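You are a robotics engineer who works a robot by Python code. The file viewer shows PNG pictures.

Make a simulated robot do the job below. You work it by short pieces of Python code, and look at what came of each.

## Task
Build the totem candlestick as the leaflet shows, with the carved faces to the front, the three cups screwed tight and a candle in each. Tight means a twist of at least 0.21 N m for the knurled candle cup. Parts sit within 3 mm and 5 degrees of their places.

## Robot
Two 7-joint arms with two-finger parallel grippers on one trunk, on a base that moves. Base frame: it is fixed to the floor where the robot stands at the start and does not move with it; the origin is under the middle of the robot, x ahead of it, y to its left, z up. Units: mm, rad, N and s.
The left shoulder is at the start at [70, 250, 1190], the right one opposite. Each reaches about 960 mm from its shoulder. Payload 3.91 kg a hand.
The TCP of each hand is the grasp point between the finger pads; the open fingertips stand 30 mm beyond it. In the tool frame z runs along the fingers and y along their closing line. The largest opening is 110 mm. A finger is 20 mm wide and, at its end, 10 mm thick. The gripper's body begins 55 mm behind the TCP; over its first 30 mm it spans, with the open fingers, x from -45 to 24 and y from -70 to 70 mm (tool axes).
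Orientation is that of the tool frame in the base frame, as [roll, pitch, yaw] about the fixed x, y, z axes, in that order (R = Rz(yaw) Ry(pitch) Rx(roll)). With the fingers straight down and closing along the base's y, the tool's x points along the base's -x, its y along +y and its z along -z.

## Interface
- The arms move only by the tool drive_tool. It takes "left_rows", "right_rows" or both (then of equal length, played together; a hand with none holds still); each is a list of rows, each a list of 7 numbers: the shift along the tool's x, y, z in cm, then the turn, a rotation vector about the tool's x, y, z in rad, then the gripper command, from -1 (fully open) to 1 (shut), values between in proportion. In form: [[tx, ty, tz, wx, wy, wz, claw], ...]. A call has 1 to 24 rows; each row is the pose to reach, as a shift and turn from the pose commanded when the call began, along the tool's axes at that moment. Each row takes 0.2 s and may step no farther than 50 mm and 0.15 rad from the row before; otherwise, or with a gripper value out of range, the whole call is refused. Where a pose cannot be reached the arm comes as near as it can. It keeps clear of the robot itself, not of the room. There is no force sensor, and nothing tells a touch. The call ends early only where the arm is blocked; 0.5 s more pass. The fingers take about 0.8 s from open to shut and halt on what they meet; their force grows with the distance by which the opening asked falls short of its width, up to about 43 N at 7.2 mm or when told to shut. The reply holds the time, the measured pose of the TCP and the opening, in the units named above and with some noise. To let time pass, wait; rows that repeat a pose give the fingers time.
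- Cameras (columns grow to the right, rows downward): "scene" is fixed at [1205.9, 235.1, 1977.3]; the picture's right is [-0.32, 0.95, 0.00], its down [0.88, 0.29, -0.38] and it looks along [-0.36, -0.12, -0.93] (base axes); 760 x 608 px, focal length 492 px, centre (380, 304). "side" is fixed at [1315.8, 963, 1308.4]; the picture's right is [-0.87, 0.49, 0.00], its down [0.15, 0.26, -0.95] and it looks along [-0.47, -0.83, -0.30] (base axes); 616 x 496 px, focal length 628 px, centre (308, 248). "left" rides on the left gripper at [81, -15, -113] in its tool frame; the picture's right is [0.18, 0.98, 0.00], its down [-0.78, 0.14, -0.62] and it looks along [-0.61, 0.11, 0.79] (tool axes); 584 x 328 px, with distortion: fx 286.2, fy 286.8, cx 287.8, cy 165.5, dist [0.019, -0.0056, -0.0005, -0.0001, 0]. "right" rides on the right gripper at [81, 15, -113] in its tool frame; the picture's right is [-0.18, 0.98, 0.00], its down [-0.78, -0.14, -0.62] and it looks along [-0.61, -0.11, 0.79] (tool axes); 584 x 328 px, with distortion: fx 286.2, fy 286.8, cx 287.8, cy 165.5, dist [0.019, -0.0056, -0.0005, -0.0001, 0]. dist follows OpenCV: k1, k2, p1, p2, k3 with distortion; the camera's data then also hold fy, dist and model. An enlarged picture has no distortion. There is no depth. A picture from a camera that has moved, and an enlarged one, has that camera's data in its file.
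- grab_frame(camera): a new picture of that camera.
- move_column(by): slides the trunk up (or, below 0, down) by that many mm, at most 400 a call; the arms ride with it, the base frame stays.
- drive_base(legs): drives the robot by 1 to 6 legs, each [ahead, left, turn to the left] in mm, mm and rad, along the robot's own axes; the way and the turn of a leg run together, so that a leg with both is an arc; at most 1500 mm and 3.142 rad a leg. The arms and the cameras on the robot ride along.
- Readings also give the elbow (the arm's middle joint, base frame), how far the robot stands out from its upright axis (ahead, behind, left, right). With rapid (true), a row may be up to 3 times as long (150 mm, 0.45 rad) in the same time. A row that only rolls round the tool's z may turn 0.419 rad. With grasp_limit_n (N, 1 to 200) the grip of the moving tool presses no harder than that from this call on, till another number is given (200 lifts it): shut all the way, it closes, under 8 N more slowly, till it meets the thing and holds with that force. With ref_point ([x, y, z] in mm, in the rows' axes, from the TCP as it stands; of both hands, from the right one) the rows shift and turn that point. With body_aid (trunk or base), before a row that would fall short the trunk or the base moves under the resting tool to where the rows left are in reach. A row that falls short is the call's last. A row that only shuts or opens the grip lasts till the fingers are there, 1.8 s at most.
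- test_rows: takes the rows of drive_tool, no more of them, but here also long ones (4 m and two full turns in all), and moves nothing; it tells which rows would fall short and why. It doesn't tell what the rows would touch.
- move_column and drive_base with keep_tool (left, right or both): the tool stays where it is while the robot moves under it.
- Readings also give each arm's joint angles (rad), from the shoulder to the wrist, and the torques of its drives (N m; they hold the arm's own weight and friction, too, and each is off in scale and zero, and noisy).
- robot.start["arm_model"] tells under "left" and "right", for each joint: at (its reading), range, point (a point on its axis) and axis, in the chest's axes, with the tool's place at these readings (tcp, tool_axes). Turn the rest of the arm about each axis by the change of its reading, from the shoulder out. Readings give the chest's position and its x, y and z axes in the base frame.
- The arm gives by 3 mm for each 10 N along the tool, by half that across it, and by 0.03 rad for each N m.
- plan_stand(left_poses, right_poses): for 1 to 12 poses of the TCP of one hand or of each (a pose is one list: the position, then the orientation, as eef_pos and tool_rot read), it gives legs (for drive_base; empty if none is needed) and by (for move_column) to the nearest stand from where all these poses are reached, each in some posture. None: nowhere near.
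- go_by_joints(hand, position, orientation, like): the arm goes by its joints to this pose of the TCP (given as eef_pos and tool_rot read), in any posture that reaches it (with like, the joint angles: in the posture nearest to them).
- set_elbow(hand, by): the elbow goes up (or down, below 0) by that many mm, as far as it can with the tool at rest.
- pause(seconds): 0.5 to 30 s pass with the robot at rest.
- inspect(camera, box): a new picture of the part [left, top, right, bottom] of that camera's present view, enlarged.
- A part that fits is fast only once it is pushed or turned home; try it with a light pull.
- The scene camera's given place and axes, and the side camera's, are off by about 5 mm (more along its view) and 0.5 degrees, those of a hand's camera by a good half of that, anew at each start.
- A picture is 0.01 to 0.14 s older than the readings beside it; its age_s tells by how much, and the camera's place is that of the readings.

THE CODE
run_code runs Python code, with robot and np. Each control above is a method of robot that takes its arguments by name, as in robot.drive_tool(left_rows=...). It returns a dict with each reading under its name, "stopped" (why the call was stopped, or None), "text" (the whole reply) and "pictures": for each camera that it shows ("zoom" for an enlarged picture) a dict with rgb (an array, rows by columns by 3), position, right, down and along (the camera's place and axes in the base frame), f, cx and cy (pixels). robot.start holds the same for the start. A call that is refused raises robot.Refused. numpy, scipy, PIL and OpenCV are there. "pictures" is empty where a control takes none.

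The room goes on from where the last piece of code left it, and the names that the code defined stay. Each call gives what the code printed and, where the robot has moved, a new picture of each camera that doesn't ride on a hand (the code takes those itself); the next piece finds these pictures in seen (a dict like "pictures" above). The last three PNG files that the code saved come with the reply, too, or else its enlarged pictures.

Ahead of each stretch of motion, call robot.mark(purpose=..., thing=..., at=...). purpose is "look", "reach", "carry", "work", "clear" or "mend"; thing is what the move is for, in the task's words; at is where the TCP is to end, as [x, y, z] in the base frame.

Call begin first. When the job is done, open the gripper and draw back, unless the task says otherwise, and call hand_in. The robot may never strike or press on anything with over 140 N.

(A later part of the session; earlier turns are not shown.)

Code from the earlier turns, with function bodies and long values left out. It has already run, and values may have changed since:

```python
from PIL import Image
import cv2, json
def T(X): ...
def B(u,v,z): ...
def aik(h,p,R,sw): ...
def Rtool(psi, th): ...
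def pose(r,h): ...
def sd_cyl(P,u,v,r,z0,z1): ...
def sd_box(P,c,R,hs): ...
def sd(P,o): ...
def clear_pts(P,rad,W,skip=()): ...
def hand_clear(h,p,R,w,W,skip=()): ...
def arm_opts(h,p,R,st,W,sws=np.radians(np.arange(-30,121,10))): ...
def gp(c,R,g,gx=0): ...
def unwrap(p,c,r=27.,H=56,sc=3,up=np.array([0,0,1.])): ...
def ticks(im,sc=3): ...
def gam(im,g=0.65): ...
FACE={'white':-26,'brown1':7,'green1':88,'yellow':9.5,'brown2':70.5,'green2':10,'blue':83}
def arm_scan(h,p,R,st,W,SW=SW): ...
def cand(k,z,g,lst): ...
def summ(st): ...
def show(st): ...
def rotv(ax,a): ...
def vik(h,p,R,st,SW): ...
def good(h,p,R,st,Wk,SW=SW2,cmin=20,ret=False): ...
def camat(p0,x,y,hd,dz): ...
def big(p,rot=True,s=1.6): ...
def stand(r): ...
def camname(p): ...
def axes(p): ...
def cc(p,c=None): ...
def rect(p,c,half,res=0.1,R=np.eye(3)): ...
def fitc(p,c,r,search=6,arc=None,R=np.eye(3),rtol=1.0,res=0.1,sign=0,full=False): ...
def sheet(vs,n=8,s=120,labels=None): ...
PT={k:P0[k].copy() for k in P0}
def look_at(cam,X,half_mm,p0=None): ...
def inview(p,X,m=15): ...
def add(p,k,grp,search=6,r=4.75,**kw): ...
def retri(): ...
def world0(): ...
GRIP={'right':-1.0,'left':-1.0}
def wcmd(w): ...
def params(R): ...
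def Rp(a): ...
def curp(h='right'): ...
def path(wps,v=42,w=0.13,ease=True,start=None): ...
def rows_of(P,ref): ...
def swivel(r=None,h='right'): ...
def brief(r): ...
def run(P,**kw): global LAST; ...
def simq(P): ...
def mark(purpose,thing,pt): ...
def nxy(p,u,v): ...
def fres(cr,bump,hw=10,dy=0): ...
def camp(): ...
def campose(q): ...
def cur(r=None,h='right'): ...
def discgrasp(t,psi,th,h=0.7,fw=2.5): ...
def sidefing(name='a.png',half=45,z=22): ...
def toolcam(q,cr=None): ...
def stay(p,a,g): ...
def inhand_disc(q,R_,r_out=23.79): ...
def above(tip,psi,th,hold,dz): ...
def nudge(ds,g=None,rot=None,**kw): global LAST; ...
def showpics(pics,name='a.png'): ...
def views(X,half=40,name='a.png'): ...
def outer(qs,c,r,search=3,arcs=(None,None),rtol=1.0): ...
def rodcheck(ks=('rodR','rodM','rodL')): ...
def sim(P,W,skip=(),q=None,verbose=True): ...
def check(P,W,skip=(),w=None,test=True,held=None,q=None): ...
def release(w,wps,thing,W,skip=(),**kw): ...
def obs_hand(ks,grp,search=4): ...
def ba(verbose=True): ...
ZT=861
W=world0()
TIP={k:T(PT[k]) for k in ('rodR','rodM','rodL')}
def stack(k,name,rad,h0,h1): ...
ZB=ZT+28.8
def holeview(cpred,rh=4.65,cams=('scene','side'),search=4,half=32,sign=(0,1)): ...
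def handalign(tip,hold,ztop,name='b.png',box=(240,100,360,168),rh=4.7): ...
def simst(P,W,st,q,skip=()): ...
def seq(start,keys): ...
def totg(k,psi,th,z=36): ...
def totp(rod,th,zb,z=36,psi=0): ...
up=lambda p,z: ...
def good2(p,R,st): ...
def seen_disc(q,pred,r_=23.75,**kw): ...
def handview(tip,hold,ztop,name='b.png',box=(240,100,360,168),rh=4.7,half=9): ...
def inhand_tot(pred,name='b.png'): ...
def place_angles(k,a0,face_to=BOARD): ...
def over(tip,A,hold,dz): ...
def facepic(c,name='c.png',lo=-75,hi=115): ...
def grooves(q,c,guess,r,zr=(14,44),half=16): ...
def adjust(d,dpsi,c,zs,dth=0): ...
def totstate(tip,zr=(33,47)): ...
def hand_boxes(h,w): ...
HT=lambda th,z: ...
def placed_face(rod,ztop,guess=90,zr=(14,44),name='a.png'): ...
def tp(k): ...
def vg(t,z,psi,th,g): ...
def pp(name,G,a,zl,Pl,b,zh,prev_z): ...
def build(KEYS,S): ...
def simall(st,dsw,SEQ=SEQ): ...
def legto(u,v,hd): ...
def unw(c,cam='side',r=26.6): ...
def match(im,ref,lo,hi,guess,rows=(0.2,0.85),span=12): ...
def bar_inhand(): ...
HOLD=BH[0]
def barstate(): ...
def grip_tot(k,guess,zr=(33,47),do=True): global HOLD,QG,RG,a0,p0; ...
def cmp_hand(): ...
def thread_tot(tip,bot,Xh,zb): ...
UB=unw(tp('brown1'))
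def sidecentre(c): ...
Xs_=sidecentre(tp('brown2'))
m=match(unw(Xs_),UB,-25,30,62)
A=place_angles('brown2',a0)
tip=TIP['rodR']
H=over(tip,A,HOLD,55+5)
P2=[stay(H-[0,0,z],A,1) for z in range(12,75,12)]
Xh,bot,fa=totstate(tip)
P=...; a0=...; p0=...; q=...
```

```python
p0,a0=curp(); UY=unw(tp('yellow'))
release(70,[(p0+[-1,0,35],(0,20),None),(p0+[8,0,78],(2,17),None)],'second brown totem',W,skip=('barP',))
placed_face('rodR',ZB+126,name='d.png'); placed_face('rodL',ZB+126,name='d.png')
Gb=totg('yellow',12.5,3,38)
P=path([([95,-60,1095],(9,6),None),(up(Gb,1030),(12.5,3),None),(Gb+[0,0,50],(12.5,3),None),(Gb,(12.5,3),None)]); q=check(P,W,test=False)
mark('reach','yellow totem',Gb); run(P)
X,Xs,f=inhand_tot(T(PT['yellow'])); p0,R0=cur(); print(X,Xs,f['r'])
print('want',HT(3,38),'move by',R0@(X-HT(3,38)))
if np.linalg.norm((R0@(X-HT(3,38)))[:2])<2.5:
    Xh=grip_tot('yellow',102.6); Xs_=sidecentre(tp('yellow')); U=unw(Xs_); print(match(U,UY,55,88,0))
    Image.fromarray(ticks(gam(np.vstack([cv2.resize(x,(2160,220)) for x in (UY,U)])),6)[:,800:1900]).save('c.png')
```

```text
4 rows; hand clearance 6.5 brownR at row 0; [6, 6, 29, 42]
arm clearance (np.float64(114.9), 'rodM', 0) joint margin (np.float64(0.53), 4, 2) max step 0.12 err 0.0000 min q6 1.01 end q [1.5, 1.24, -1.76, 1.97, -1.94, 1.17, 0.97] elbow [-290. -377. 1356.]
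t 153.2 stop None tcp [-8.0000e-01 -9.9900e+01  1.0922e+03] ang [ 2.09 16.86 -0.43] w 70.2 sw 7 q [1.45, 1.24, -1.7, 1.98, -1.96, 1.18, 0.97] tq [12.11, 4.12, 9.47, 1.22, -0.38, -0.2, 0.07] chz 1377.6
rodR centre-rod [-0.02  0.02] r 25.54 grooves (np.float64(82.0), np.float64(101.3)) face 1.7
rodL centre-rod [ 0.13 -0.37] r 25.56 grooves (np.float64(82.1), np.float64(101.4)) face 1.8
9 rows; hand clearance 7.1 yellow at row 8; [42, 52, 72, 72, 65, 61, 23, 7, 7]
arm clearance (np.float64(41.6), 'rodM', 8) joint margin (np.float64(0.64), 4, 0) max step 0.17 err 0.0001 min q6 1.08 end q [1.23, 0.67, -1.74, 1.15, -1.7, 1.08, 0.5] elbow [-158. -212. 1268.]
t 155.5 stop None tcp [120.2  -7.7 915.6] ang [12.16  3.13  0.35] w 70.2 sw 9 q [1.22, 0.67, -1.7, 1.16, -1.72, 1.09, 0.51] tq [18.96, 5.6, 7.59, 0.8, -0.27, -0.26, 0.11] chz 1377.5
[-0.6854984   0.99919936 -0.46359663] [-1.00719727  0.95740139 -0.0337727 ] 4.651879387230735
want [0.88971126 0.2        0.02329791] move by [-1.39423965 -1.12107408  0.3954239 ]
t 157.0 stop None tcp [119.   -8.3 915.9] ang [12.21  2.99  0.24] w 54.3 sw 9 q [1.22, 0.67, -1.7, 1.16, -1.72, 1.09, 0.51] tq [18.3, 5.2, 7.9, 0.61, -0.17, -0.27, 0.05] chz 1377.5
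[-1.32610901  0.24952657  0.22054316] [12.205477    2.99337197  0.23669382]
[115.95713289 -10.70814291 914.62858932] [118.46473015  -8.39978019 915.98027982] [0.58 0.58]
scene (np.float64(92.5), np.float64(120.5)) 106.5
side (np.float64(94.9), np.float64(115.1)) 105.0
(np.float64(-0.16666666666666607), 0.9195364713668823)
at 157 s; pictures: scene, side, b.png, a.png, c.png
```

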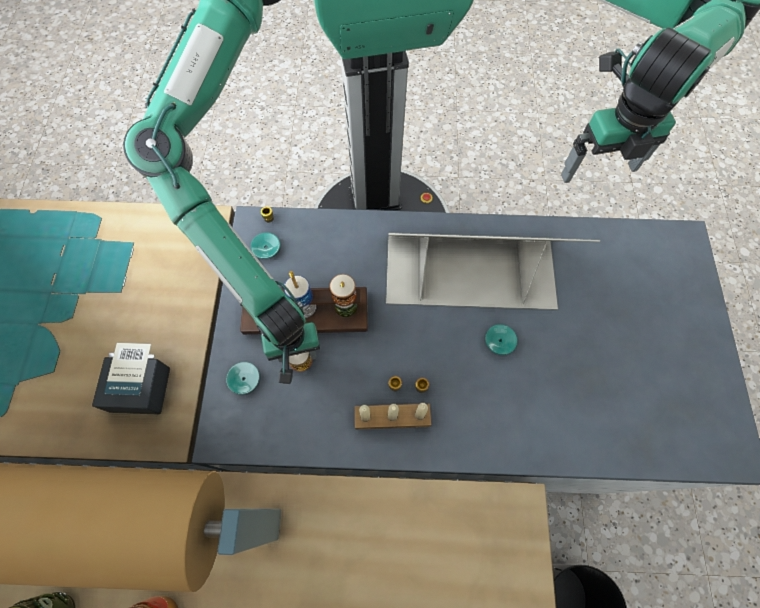

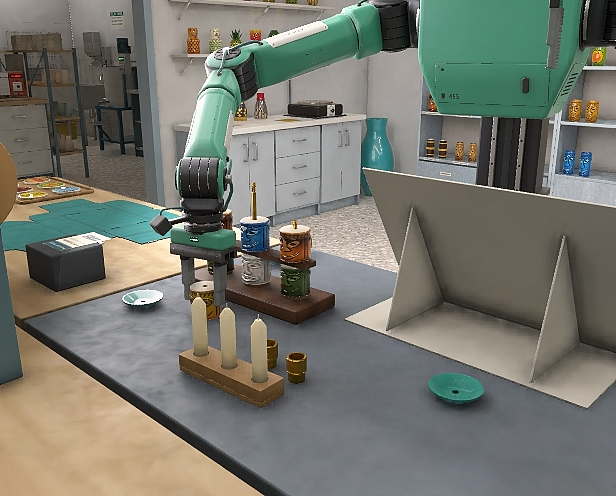

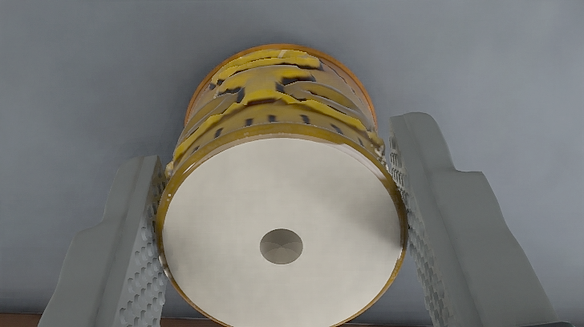

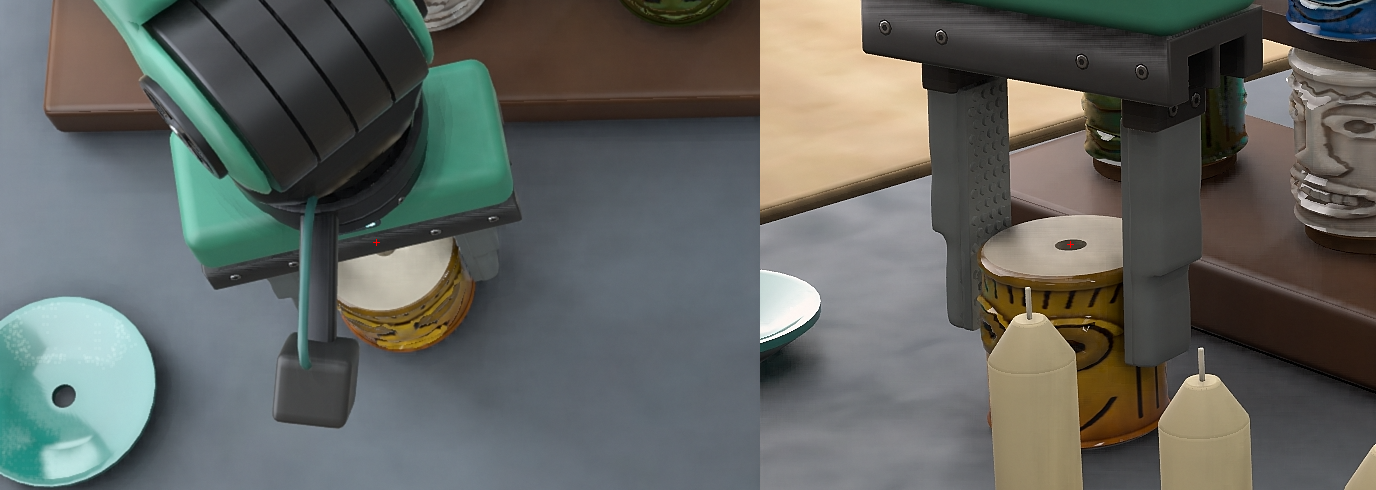

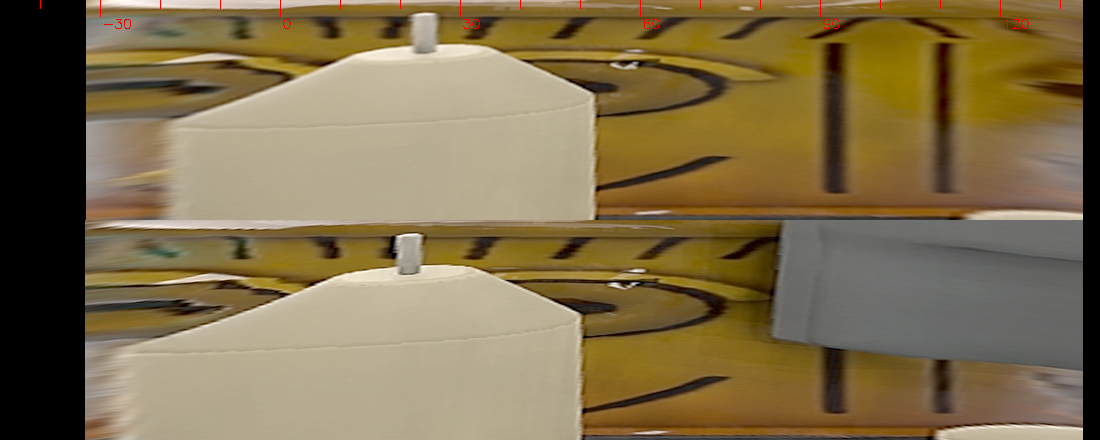

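```python
import inspect as _ins
print(cur(), curp(), HOLD, a0, FACE, GRIP)
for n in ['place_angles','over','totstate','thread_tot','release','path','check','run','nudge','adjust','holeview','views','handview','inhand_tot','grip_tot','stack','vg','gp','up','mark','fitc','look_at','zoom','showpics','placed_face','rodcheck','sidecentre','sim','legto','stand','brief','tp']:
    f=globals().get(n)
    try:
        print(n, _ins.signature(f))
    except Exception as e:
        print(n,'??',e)
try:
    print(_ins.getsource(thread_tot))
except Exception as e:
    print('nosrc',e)
print(W)
```

```text
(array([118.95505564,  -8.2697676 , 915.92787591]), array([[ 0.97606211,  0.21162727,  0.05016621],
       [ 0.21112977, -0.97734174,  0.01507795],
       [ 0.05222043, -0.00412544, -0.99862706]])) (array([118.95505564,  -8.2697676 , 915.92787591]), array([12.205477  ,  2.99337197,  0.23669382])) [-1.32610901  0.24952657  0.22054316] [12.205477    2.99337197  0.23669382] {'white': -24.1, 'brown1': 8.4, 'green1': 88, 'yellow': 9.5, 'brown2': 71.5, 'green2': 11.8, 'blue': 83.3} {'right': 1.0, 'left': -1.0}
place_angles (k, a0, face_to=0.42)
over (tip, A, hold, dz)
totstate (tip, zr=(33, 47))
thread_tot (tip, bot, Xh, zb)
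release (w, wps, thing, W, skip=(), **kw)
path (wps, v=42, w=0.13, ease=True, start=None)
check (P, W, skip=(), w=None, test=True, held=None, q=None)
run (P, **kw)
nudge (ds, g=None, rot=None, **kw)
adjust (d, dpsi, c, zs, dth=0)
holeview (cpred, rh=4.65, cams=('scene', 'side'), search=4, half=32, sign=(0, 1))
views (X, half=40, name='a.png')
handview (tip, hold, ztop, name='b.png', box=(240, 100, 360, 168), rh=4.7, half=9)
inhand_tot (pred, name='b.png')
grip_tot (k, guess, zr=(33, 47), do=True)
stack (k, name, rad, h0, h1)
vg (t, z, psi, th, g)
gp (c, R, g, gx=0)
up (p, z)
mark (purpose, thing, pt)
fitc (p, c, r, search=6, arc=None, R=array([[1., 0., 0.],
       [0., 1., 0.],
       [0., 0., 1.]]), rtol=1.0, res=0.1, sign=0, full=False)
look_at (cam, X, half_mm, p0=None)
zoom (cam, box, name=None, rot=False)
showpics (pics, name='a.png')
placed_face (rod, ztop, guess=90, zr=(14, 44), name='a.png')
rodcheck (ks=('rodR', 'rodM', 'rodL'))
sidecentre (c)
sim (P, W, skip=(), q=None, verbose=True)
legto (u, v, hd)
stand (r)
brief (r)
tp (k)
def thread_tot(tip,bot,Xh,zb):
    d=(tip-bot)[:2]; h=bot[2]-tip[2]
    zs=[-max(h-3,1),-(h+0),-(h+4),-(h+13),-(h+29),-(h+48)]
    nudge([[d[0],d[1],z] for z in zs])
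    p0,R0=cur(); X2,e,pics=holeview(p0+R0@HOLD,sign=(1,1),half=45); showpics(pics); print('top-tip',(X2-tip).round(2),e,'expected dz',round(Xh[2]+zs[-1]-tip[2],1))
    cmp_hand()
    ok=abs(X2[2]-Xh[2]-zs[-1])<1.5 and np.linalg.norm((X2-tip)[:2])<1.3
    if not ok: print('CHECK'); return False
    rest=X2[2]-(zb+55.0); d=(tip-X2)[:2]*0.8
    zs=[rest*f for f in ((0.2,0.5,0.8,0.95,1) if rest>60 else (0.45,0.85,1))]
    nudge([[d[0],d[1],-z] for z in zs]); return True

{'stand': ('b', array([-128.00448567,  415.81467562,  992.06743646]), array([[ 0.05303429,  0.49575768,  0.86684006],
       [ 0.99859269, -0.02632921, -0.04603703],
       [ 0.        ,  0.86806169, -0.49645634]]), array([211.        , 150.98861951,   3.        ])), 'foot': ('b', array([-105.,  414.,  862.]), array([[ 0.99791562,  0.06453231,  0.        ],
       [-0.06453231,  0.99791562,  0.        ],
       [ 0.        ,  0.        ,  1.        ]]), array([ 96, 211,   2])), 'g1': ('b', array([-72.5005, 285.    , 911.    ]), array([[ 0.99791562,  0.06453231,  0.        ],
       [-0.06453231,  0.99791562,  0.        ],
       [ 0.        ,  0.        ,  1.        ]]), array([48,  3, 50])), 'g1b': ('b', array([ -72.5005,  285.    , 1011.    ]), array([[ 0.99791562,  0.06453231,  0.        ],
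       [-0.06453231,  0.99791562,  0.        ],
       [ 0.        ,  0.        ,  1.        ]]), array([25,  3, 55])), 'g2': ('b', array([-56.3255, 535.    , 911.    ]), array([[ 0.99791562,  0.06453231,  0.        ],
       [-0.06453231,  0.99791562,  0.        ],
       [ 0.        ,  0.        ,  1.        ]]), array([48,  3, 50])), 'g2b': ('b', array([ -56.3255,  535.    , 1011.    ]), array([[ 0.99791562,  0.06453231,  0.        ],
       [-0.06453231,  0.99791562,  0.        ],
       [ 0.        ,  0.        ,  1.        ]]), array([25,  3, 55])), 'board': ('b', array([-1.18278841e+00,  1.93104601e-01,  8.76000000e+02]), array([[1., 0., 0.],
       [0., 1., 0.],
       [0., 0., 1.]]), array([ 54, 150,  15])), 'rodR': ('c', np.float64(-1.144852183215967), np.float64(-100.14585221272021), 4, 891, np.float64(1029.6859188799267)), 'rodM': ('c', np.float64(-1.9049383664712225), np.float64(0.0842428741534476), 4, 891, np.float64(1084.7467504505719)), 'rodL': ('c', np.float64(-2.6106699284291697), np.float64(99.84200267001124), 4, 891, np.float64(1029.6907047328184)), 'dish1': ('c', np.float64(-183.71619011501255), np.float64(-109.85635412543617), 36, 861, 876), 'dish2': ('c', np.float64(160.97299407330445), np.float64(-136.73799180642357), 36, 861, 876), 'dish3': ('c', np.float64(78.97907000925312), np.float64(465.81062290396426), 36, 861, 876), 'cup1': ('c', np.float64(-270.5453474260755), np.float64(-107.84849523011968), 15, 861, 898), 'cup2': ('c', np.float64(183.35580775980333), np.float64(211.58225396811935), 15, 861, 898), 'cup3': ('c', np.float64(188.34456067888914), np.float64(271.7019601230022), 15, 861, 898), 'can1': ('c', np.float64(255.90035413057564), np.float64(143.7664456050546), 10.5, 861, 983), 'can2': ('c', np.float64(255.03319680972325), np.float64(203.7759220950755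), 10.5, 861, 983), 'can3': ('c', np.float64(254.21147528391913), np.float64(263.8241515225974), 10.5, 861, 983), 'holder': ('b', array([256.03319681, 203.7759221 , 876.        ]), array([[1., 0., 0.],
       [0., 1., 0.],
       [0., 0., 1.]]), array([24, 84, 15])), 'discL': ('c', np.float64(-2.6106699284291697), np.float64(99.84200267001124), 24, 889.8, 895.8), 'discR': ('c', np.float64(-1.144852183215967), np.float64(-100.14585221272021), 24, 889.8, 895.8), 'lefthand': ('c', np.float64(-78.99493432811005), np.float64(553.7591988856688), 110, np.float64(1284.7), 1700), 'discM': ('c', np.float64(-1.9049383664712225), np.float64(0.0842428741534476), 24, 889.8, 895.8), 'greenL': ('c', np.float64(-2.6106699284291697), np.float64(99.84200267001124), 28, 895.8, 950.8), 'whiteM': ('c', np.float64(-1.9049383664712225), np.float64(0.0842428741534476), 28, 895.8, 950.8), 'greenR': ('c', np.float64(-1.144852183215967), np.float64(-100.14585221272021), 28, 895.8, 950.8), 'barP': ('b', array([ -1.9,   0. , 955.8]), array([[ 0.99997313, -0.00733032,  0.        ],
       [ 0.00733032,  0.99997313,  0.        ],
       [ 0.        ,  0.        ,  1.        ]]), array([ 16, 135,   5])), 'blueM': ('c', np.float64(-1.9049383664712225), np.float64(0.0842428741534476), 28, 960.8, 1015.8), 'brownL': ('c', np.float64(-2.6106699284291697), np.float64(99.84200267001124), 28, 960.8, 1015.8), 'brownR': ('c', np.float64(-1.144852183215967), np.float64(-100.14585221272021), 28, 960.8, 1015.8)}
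at 157 s; pictures: none, as the robot has not moved
```

```python
FACE['yellow']=12.4
tip=TIP['rodM']; A=place_angles('yellow',a0); H=over(tip,A,HOLD,60); print(A,H)
p0_,_=curp()
P=path([(p0_+[0,0,35],a0,None),(np.array([100,-7,1075]),((a0[0]+A[0])/2,a0[1],a0[2]),None),(np.array([50,-3,1150]),A,None),(H+[12,0,4],A,None),(H,A,None)])
check(P,W,held=(HOLD,27.5,-55,0),w=54)
```

```text
(np.float64(0.2254770018076933), np.float64(2.9933719654784423), np.float64(0.23669381667871808)) [-5.93197852e-01  3.38020295e-01  1.14503727e+03]
9 rows; hand clearance 37.6 rodM at row 8; [41, 43, 60, 57, 72, 70, 57, 40, 37]
held clearance (np.float64(5.0), 'rodM') [37, 47, 58, 51, 44, 48, 22, 9, 5]
arm clearance (np.float64(54.7), 'rodM', 0) joint margin (np.float64(0.55), 6, 6) max step 0.14 err 0.0000 min q6 1.12 end q [1.53, 0.98, -1.64, 1.86, -1.66, 1.45, 1.06] elbow [-209. -312. 1368.]
every row is in reach
at 157 s; pictures: scene, side
```

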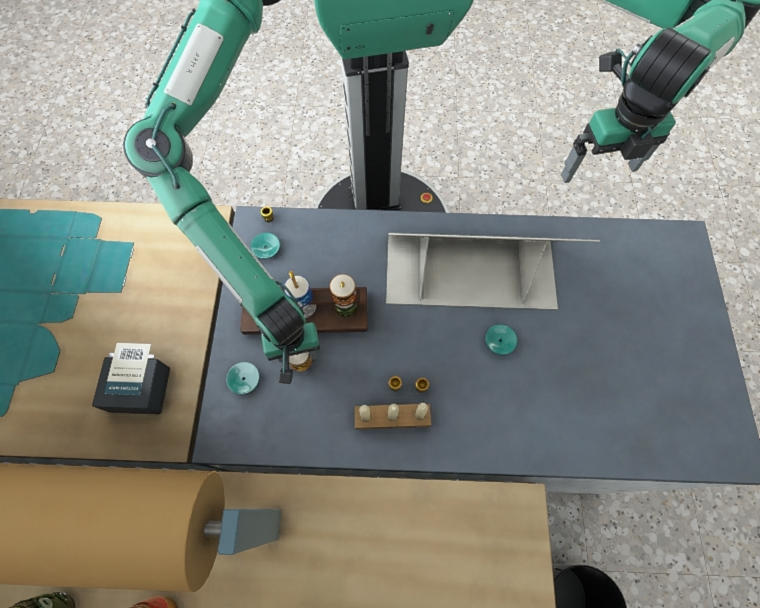

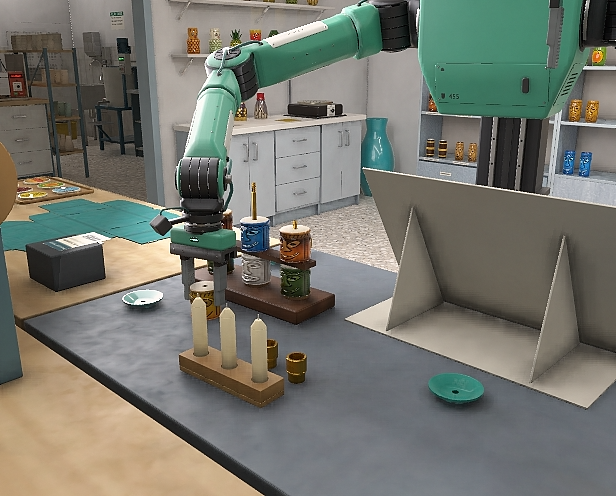

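```python
mark('carry','yellow totem',H-[0,0,74]); run(P)
Xh,bot,fa=totstate(tip); cmp_hand(); p0,R0=cur(); print('pred top-tip',(p0+R0@HOLD-tip).round(2))
```

```text
t 159.3 stop None tcp [-3.0000e+00  7.0000e-01  1.1448e+03] ang [0.49 2.99 0.28] w 54.3 sw 4 q [1.58, 0.99, -1.67, 1.88, -1.64, 1.45, 1.06] tq [15.07, 1.47, 9.96, 0.15, -0.09, -0.05, 0.03] chz 1370.2
top-tip [-2.75  1.48 60.98] [0.19 0.19] bottom-tip [-2.75  1.52  5.98] grooves (np.float64(81.6), np.float64(100.4)) face 1.0
pred top-tip [-2.39  0.36 59.75]
at 159 s; pictures: scene, side, a.png, b.png
```

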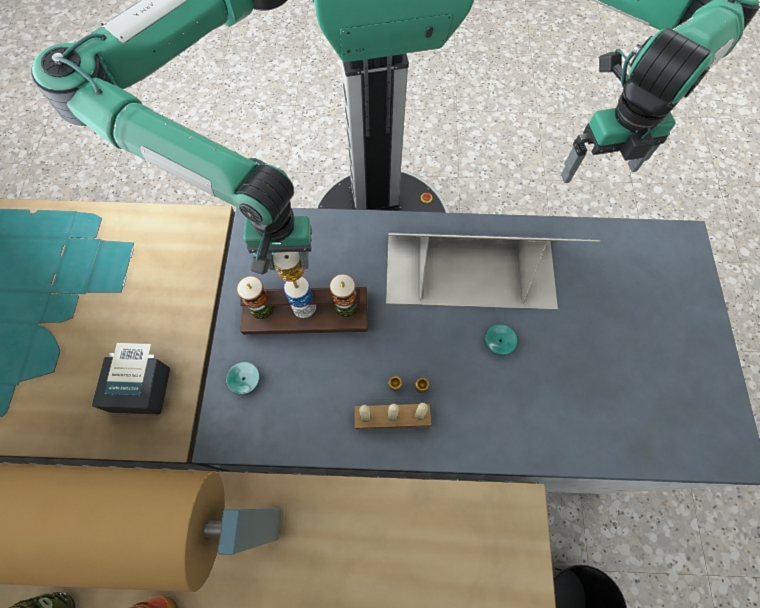

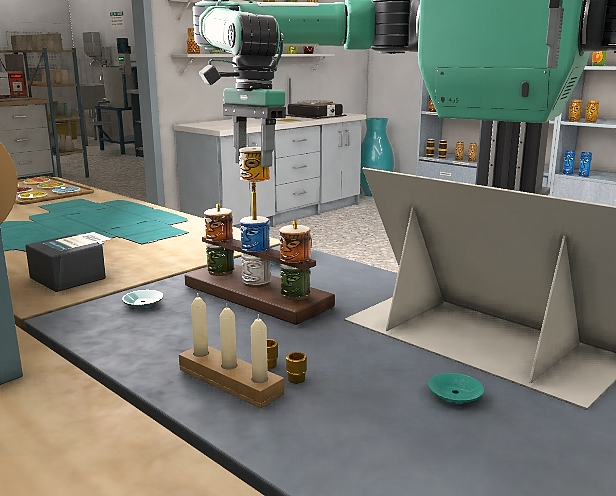

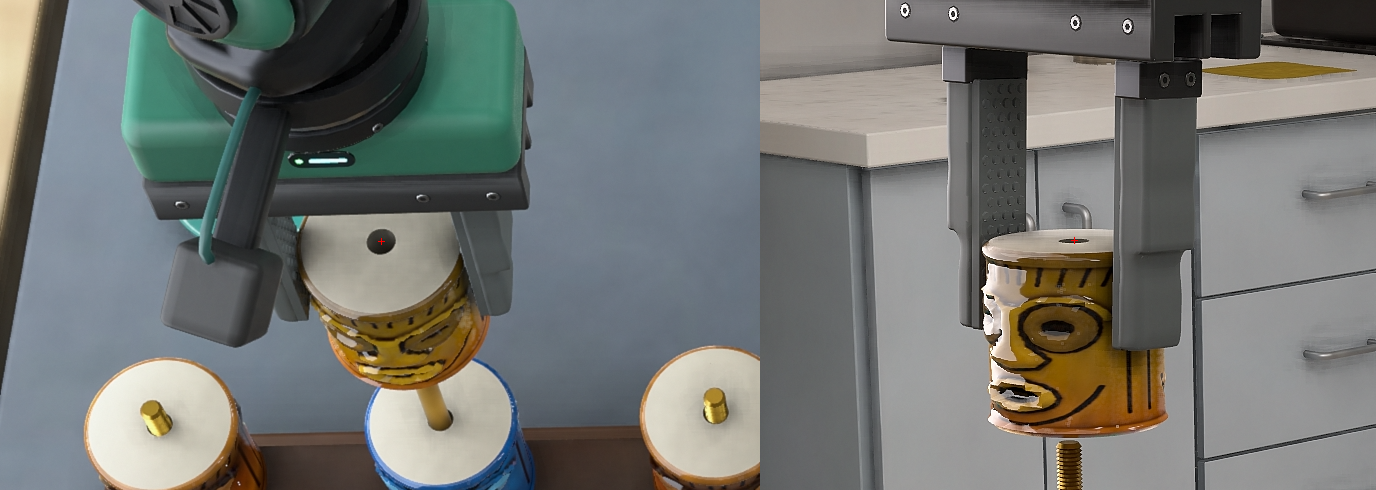

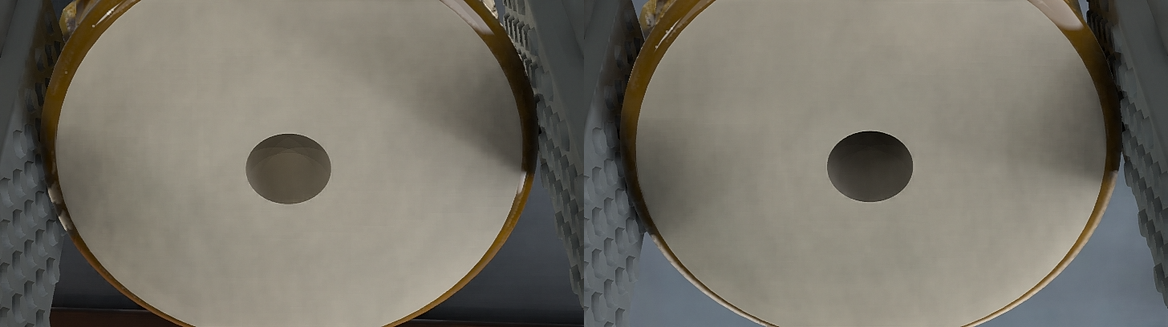

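```python
ok=thread_tot(tip,bot,Xh,ZB+126)
p0,R0=cur(); X2,e,pics=holeview(p0+R0@HOLD,sign=(1,1),half=45); print(ok,X2,ZB+181); views(X2-[0,0,25],50,'c.png'); cmp_hand()
```

```text
t 160.8 stop None tcp [   1.1   -1.3 1091.2] ang [0.45 3.04 0.29] w 54.3 sw 5 q [1.49, 0.97, -1.7, 1.85, -1.71, 1.36, 1.06] tq [15.11, 2.73, 9.53, 0.78, -0.37, -0.32, 0.09] chz 1370.2
top-tip [ 0.87 -1.02  6.19] [0.01 0.01] expected dz 7.0
CHECK
False [-1.03956306e+00 -9.34856322e-01  1.09093375e+03] 1070.8
at 161 s; pictures: scene, side, a.png, c.png, b.png
```

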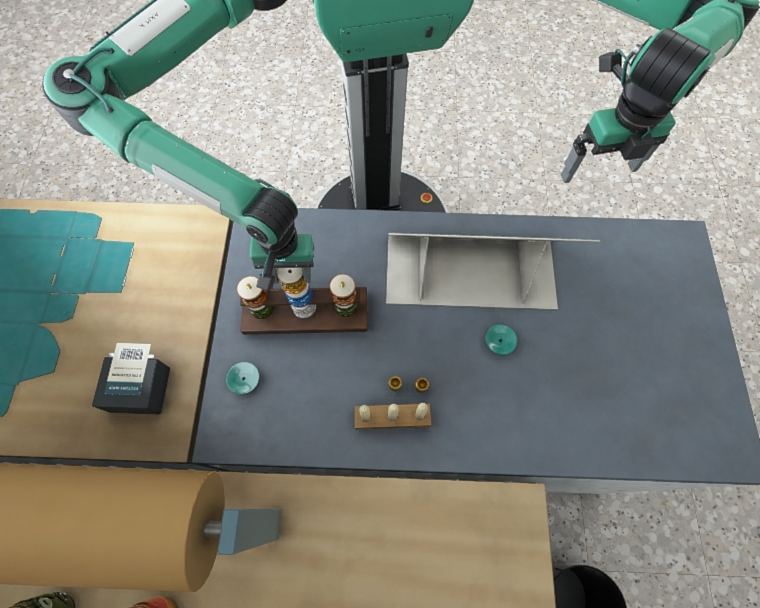

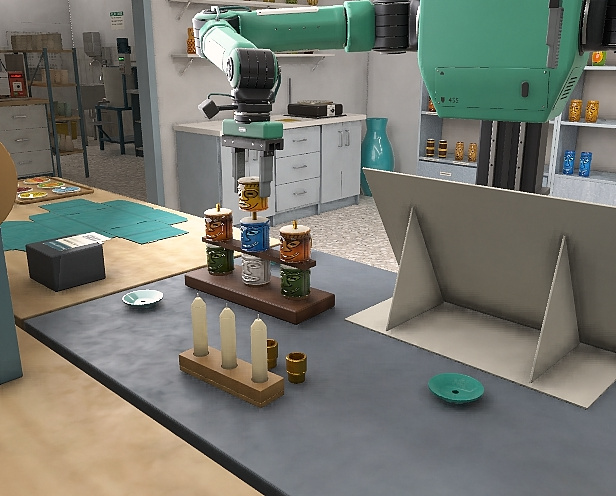

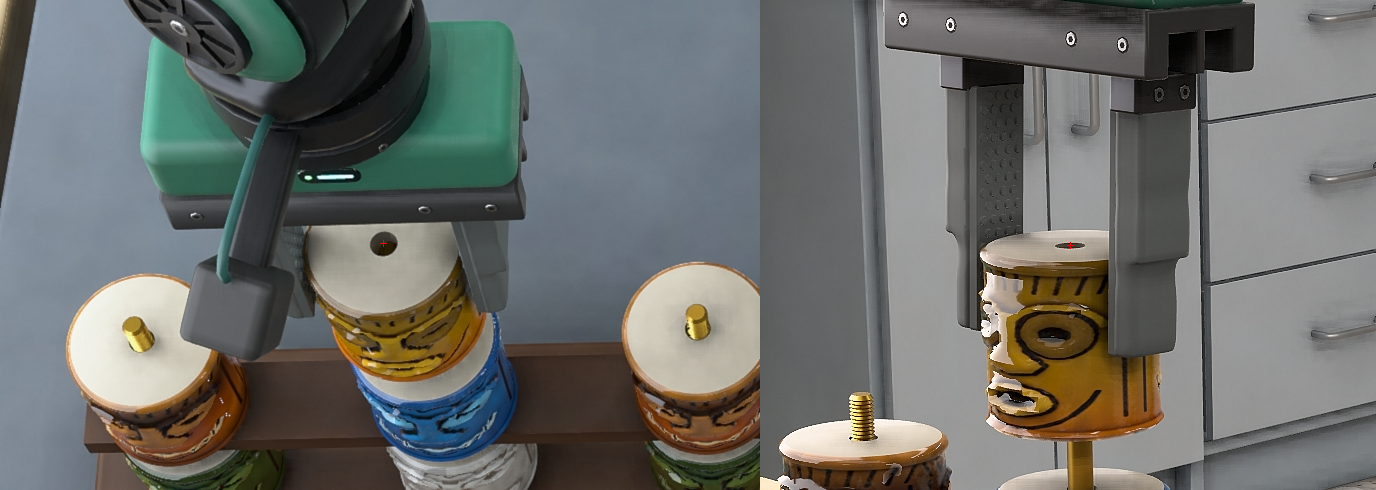

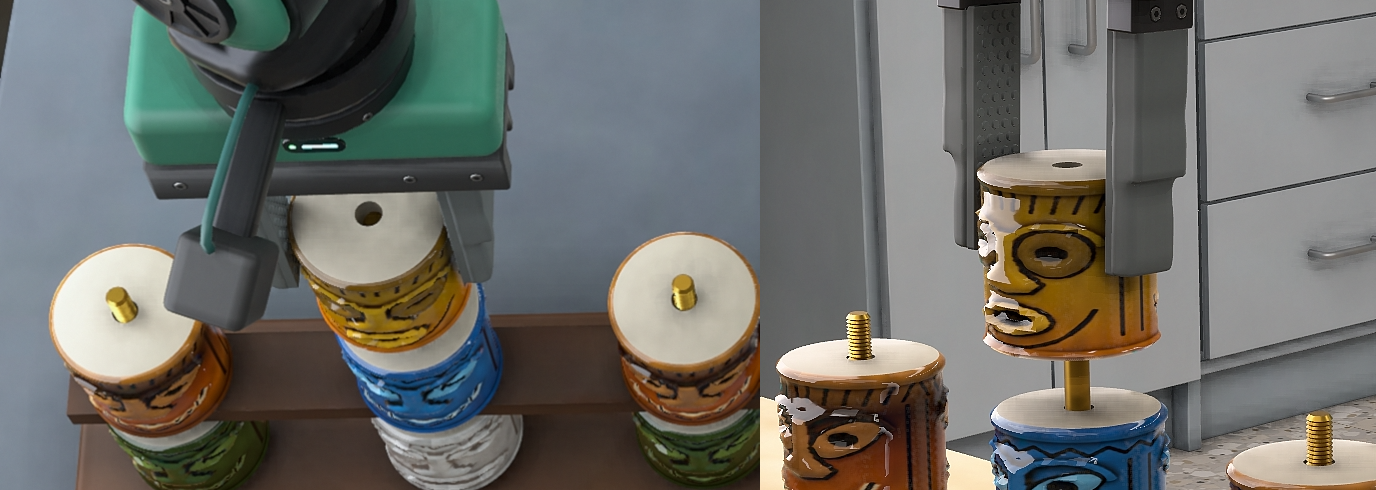

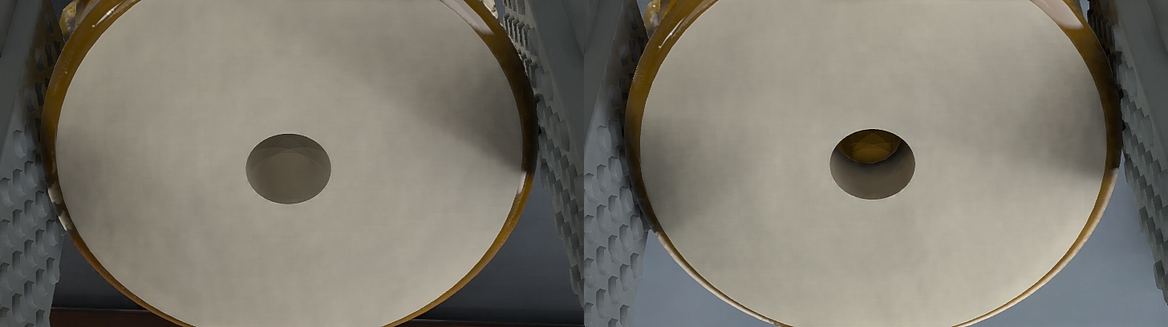

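```python
d=(tip-X2)[:2]*0.8; rest=X2[2]-(ZB+181)
nudge([[d[0],d[1],-rest*f] for f in (0.45,0.85,1)])
p0,R0=cur(); X3=p0+R0@HOLD; print(X3-tip); views(X3-[0,0,25],50,'c.png'); cmp_hand(); rodcheck(('rodR','rodL'))
```

```text
t 161.7 stop None tcp [ 4.0000e-01 -6.0000e-01  1.0708e+03] ang [0.49 3.02 0.3 ] w 54.3 sw 6 q [1.46, 0.96, -1.71, 1.83, -1.74, 1.33, 1.06] tq [15.51, 3.17, 9.74, 0.97, -0.31, -0.27, 0.04] chz 1370.2
[  1.00091713  -0.93279858 -14.27222257]
{'rodR': [[0.0, 0.0, 0.68], [0.0, 0.0, 0.95]], 'rodL': [[0.36, 0.0, 0.59], [0.0, 0.0, 0.95]]}
at 162 s; pictures: scene, side, c.png, b.png
```

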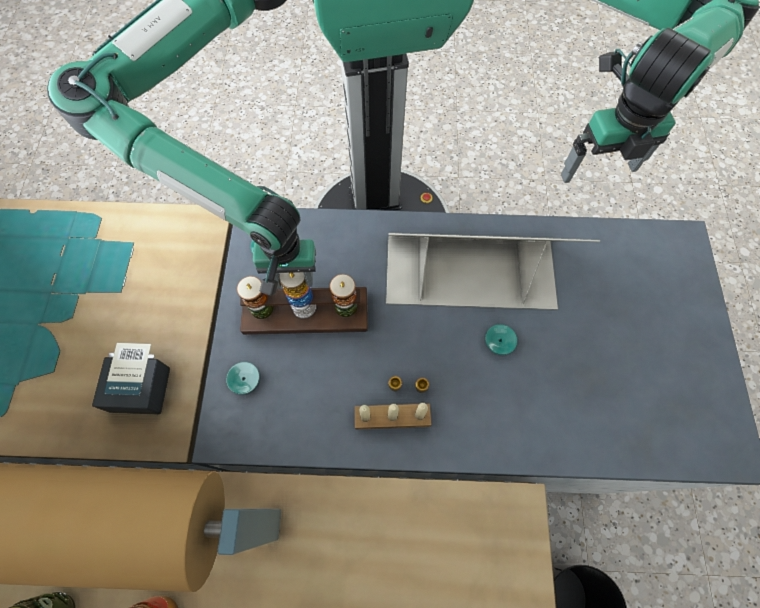

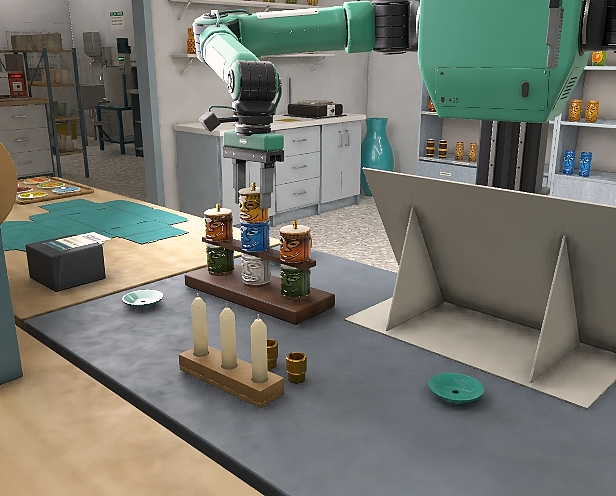

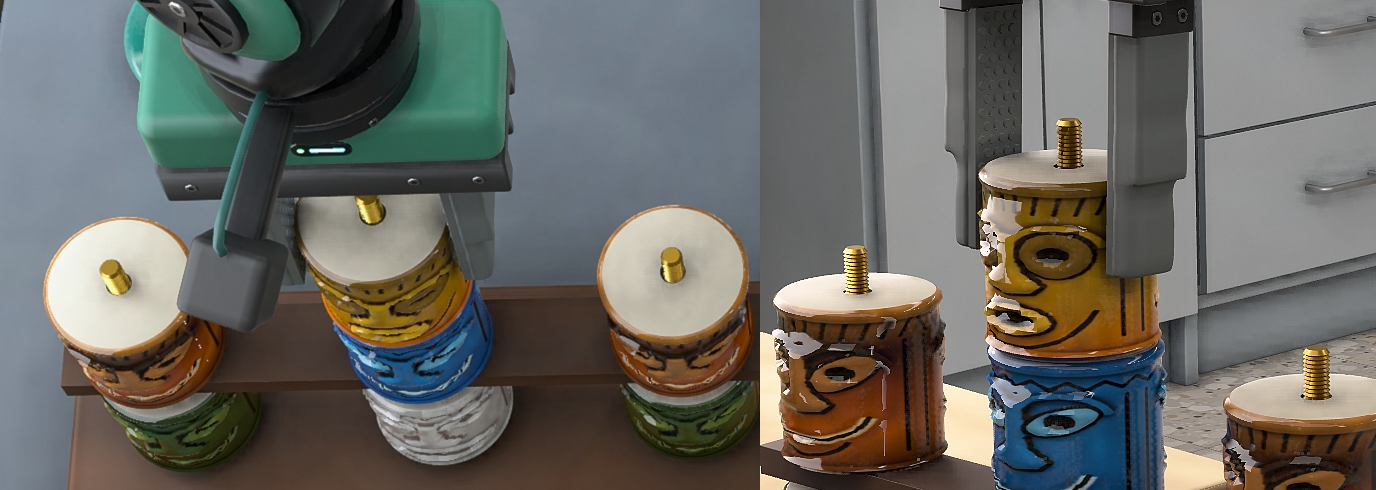

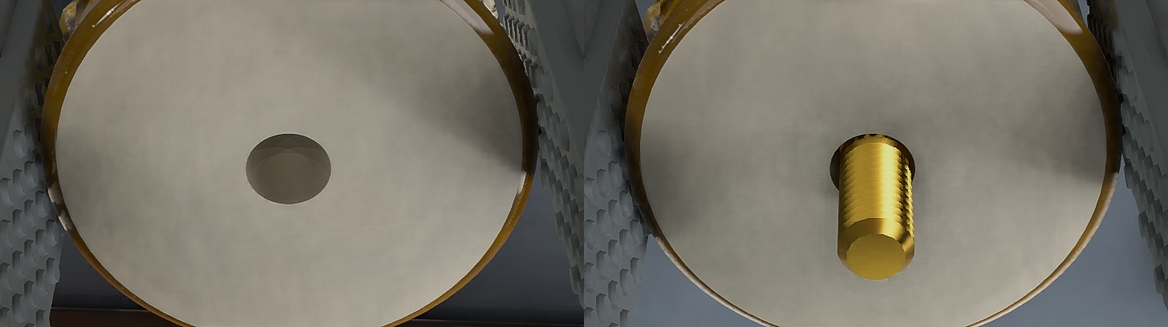

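```python
stack('rodM','yellowM',28,126,181)
ims=[]
for k in ('dish2','dish3'):
    t=tp(k); qs=[look_at(cam,B(*t),45) for cam in ('scene','side')]
    ims.append(np.hstack([gam(q['rgb'][(q['rgb'].shape[0]-490)//2:][:490],0.8) for q in qs]))
    X,e,pics=holeview(t,sign=(1,1),half=45); print(k,t,X,e,[round(f['r'],2) for q,f in pics])
    for z in (872,873,874,875,876):
        o=[]
        for q in qs:
            f=fitc(cc(q),B(t[0],t[1],z),36.5,2,rtol=1.6); o.append(((T(f['X'])-t)[:2].round(2).tolist(),round(f['r'],2),round(f['e'],2)))
        print(z,o)
Image.fromarray(np.vstack(ims)).save('a.png')
```

```text
dish2 [ 160.97299407 -136.73799181  865.95641101] [ 160.98734382 -136.73016248  865.96521243] [0.01 0.01] [np.float64(4.51), np.float64(4.48)]
872 [([-0.72, -0.85], np.float64(37.1), np.float64(0.04)), ([0.12, 0.19], np.float64(36.83), np.float64(0.16))]
873 [([-0.47, -0.57], np.float64(37.07), np.float64(0.04)), ([-2.81, -4.23], np.float64(37.21), np.float64(0.08))]
874 [([-0.21, -0.29], np.float64(37.04), np.float64(0.04)), ([-1.35, -2.04], np.float64(37.11), np.float64(0.09))]
875 [([0.04, -0.02], np.float64(37.0), np.float64(0.04)), ([0.1, 0.14], np.float64(37.03), np.float64(0.09))]
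876 [([0.29, 0.26], np.float64(36.97), np.float64(0.04)), ([1.54, 2.31], np.float64(36.94), np.float64(0.08))]
dish3 [ 78.97907001 465.8106229  865.96950616] [ 79.0102139  465.81901107 865.99618891] [0.01 0.01] [np.float64(4.56), np.float64(4.63)]
872 [([-0.96, 0.79], np.float64(37.12), np.float64(0.05)), ([0.12, 0.06], np.float64(36.9), np.float64(0.24))]
873 [([-0.63, 0.52], np.float64(37.08), np.float64(0.05)), ([-3.11, -1.53], np.float64(37.02), np.float64(0.05))]
874 [([-0.3, 0.25], np.float64(37.05), np.float64(0.05)), ([-1.47, -0.74], np.float64(36.93), np.float64(0.06))]
875 [([0.03, -0.02], np.float64(37.02), np.float64(0.05)), ([0.16, 0.05], np.float64(36.85), np.float64(0.05))]
876 [([0.36, -0.29], np.float64(36.98), np.float64(0.05)), ([1.79, 0.84], np.float64(36.76), np.float64(0.06))]
at 162 s; pictures: a.png
```

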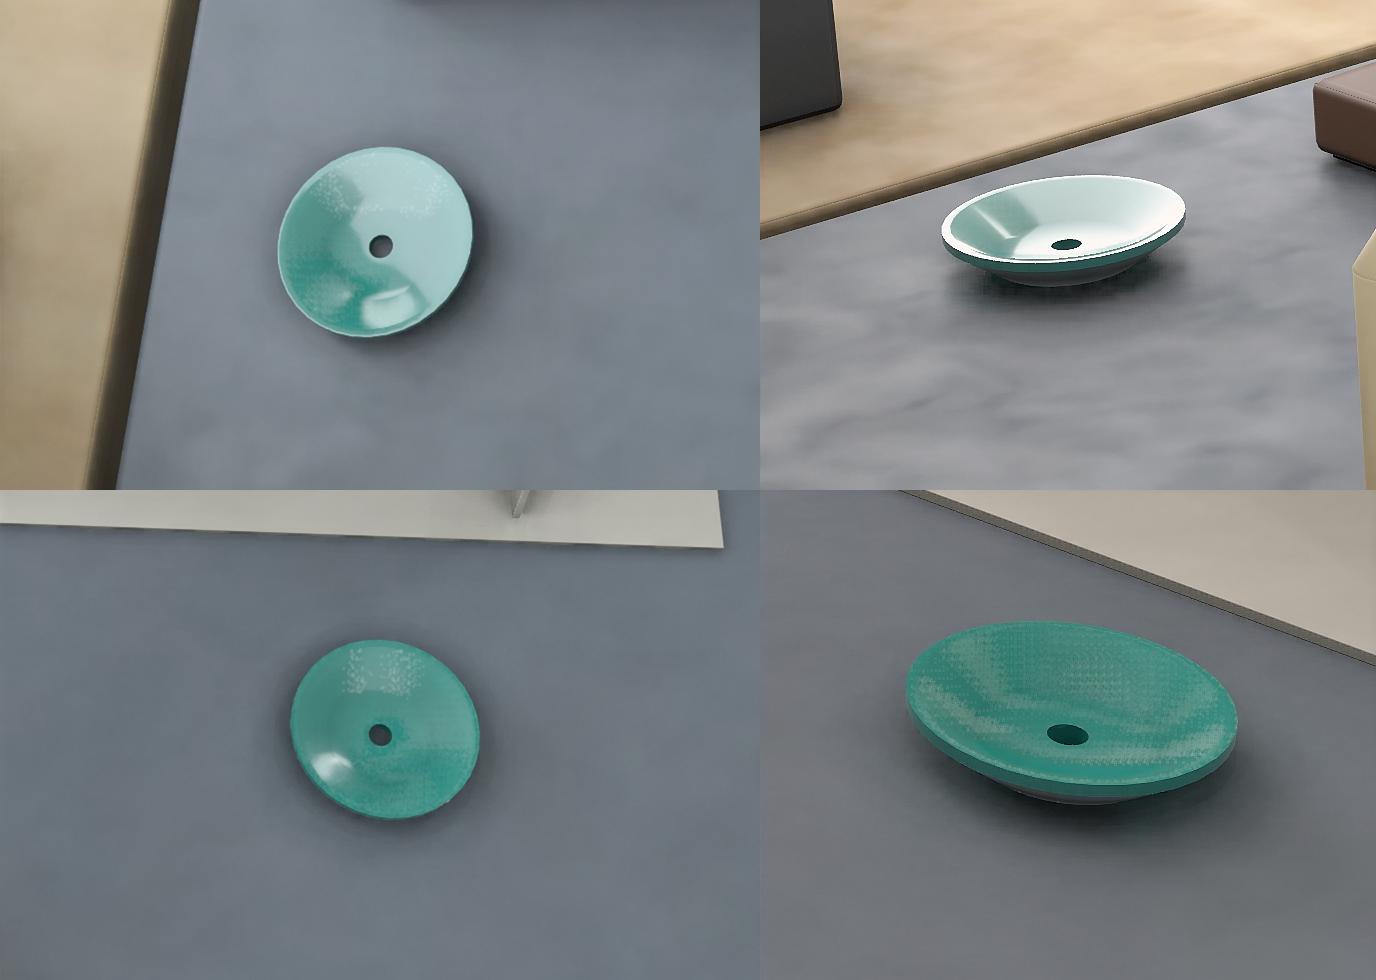

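```python
def dishg(k,psi,th,tipz=2.8):
    """TCP for a grasp across the rim; rim line at z 873.5"""
    t=tp(k); R=Rtool(psi,th); low=10*np.sin(np.radians(th))
    g=30-(873.5-ZT-tipz-low)/np.cos(np.radians(th)); return gp([t[0],t[1],873.5],R,g)
p0,a0=curp()
for psi,th in ((0,0),(0,3),(10,3)):
    G=dishg('dish2',psi,th); Ag=(psi,th,0); g92=wcmd(92)
    wps=[(p0+[30,0,14],a0,wcmd(76)),(np.array([105,-62,1050]),Ag,g92),(G+[-4,4,55],Ag,g92),(G+[0,0,20],Ag,g92),(G,Ag,g92)]
    g0=GRIP['right']; GRIP['right']=wcmd(74); P=path(wps); GRIP['right']=g0
    print(psi,th,G); q=check(P,W,skip=('dish2',),test=False)
```

```text
0 0 [ 160.97299407 -136.73799181  893.8       ]
9 rows; hand clearance 11.1 yellowM at row 0; [11, 29, 49, 64, 82, 78, 86, 90, 77]
arm clearance (np.float64(81.6), 'brownR', 8) joint margin (np.float64(0.66), 6, 0) max step 0.15 err 0.0001 min q6 1.11 end q [1.18, 0.67, -1.68, 0.77, -1.53, 1.11, 0.29] elbow [-163. -212. 1247.]
0 3 [ 159.88384273 -136.73799181  894.28224561]
9 rows; hand clearance 11.1 yellowM at row 0; [11, 29, 48, 60, 78, 74, 81, 85, 77]
arm clearance (np.float64(78.5), 'brownR', 8) joint margin (np.float64(0.66), 6, 0) max step 0.14 err 0.0001 min q6 1.06 end q [1.18, 0.7, -1.69, 0.85, -1.57, 1.06, 0.34] elbow [-169. -226. 1250.]
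10 3 [ 159.90038939 -136.92712095  894.28224561]
9 rows; hand clearance 11.1 yellowM at row 0; [11, 27, 42, 56, 76, 72, 81, 85, 77]
arm clearance (np.float64(79.1), 'brownR', 8) joint margin (np.float64(0.66), 6, 0) max step 0.20 err 0.0001 min q6 1.05 end q [1.18, 0.7, -1.69, 0.84, -1.56, 1.05, 0.16] elbow [-169. -226. 1250.]
at 162 s; pictures: none, as the robot has not moved
```

```python
psi,th=0,0; G=dishg('dish2',psi,th); Ag=(psi,th,0); g92=wcmd(92)
wps=[(p0+[30,0,14],a0,wcmd(76)),(np.array([105,-62,1050]),Ag,g92),(G+[-4,4,55],Ag,g92),(G+[0,0,20],Ag,g92),(G+[0,0,0.7],Ag,g92)]
g0=GRIP['right']; GRIP['right']=wcmd(74); P=path(wps); GRIP['right']=g0
mark('clear','yellow totem',P[1][0]); 
run([(p0,Rp(a0),wcmd(74),a0[0])])
mark('reach','teal dish',G); run(P)
views(tp('dish2')+[0,0,10],55,'a.png')
p0,R0=cur(); q=camp(); Image.fromarray(gam(q['rgb'])).save('b.png')
f=fitc(toolcam(q),R0.T@(up(tp('dish2'),875)-p0),37,4,R=R0.T,rtol=1.5); print(f['X'],f['r'],R0.T@(up(tp('dish2'),875)-p0))
placed_face('rodM',ZB+181,zr=(33,47),name='c.png')
```

```text
t 162.3 stop None tcp [ 6.0000e-01 -6.0000e-01  1.0698e+03] ang [0.48 2.98 0.24] w 74.2 sw 7 q [1.46, 0.96, -1.71, 1.83, -1.74, 1.33, 1.06] tq [15.12, 2.11, 9.4, 0.47, -0.08, 0.01, 0.03] chz 1370.2
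t 164.6 stop None tcp [ 162.8 -136.4  896.3] ang [-0.33  0.21  0.18] w 92.5 sw 12 q [1.18, 0.68, -1.66, 0.8, -1.56, 1.12, 0.31] tq [19.25, 7.39, 5.65, -0.38, -0.21, -0.24, 0.09] chz 1371.6
[-0.76614969  1.32825424 21.33367036] 37.041273545160074 [-1.87011437  0.42662268 21.33247164]
rodM centre-rod [1.42 0.19] r 25.54 grooves (np.float64(82.0), np.float64(101.2)) face 1.6
at 165 s; pictures: scene, side, a.png, b.png, c.png
```

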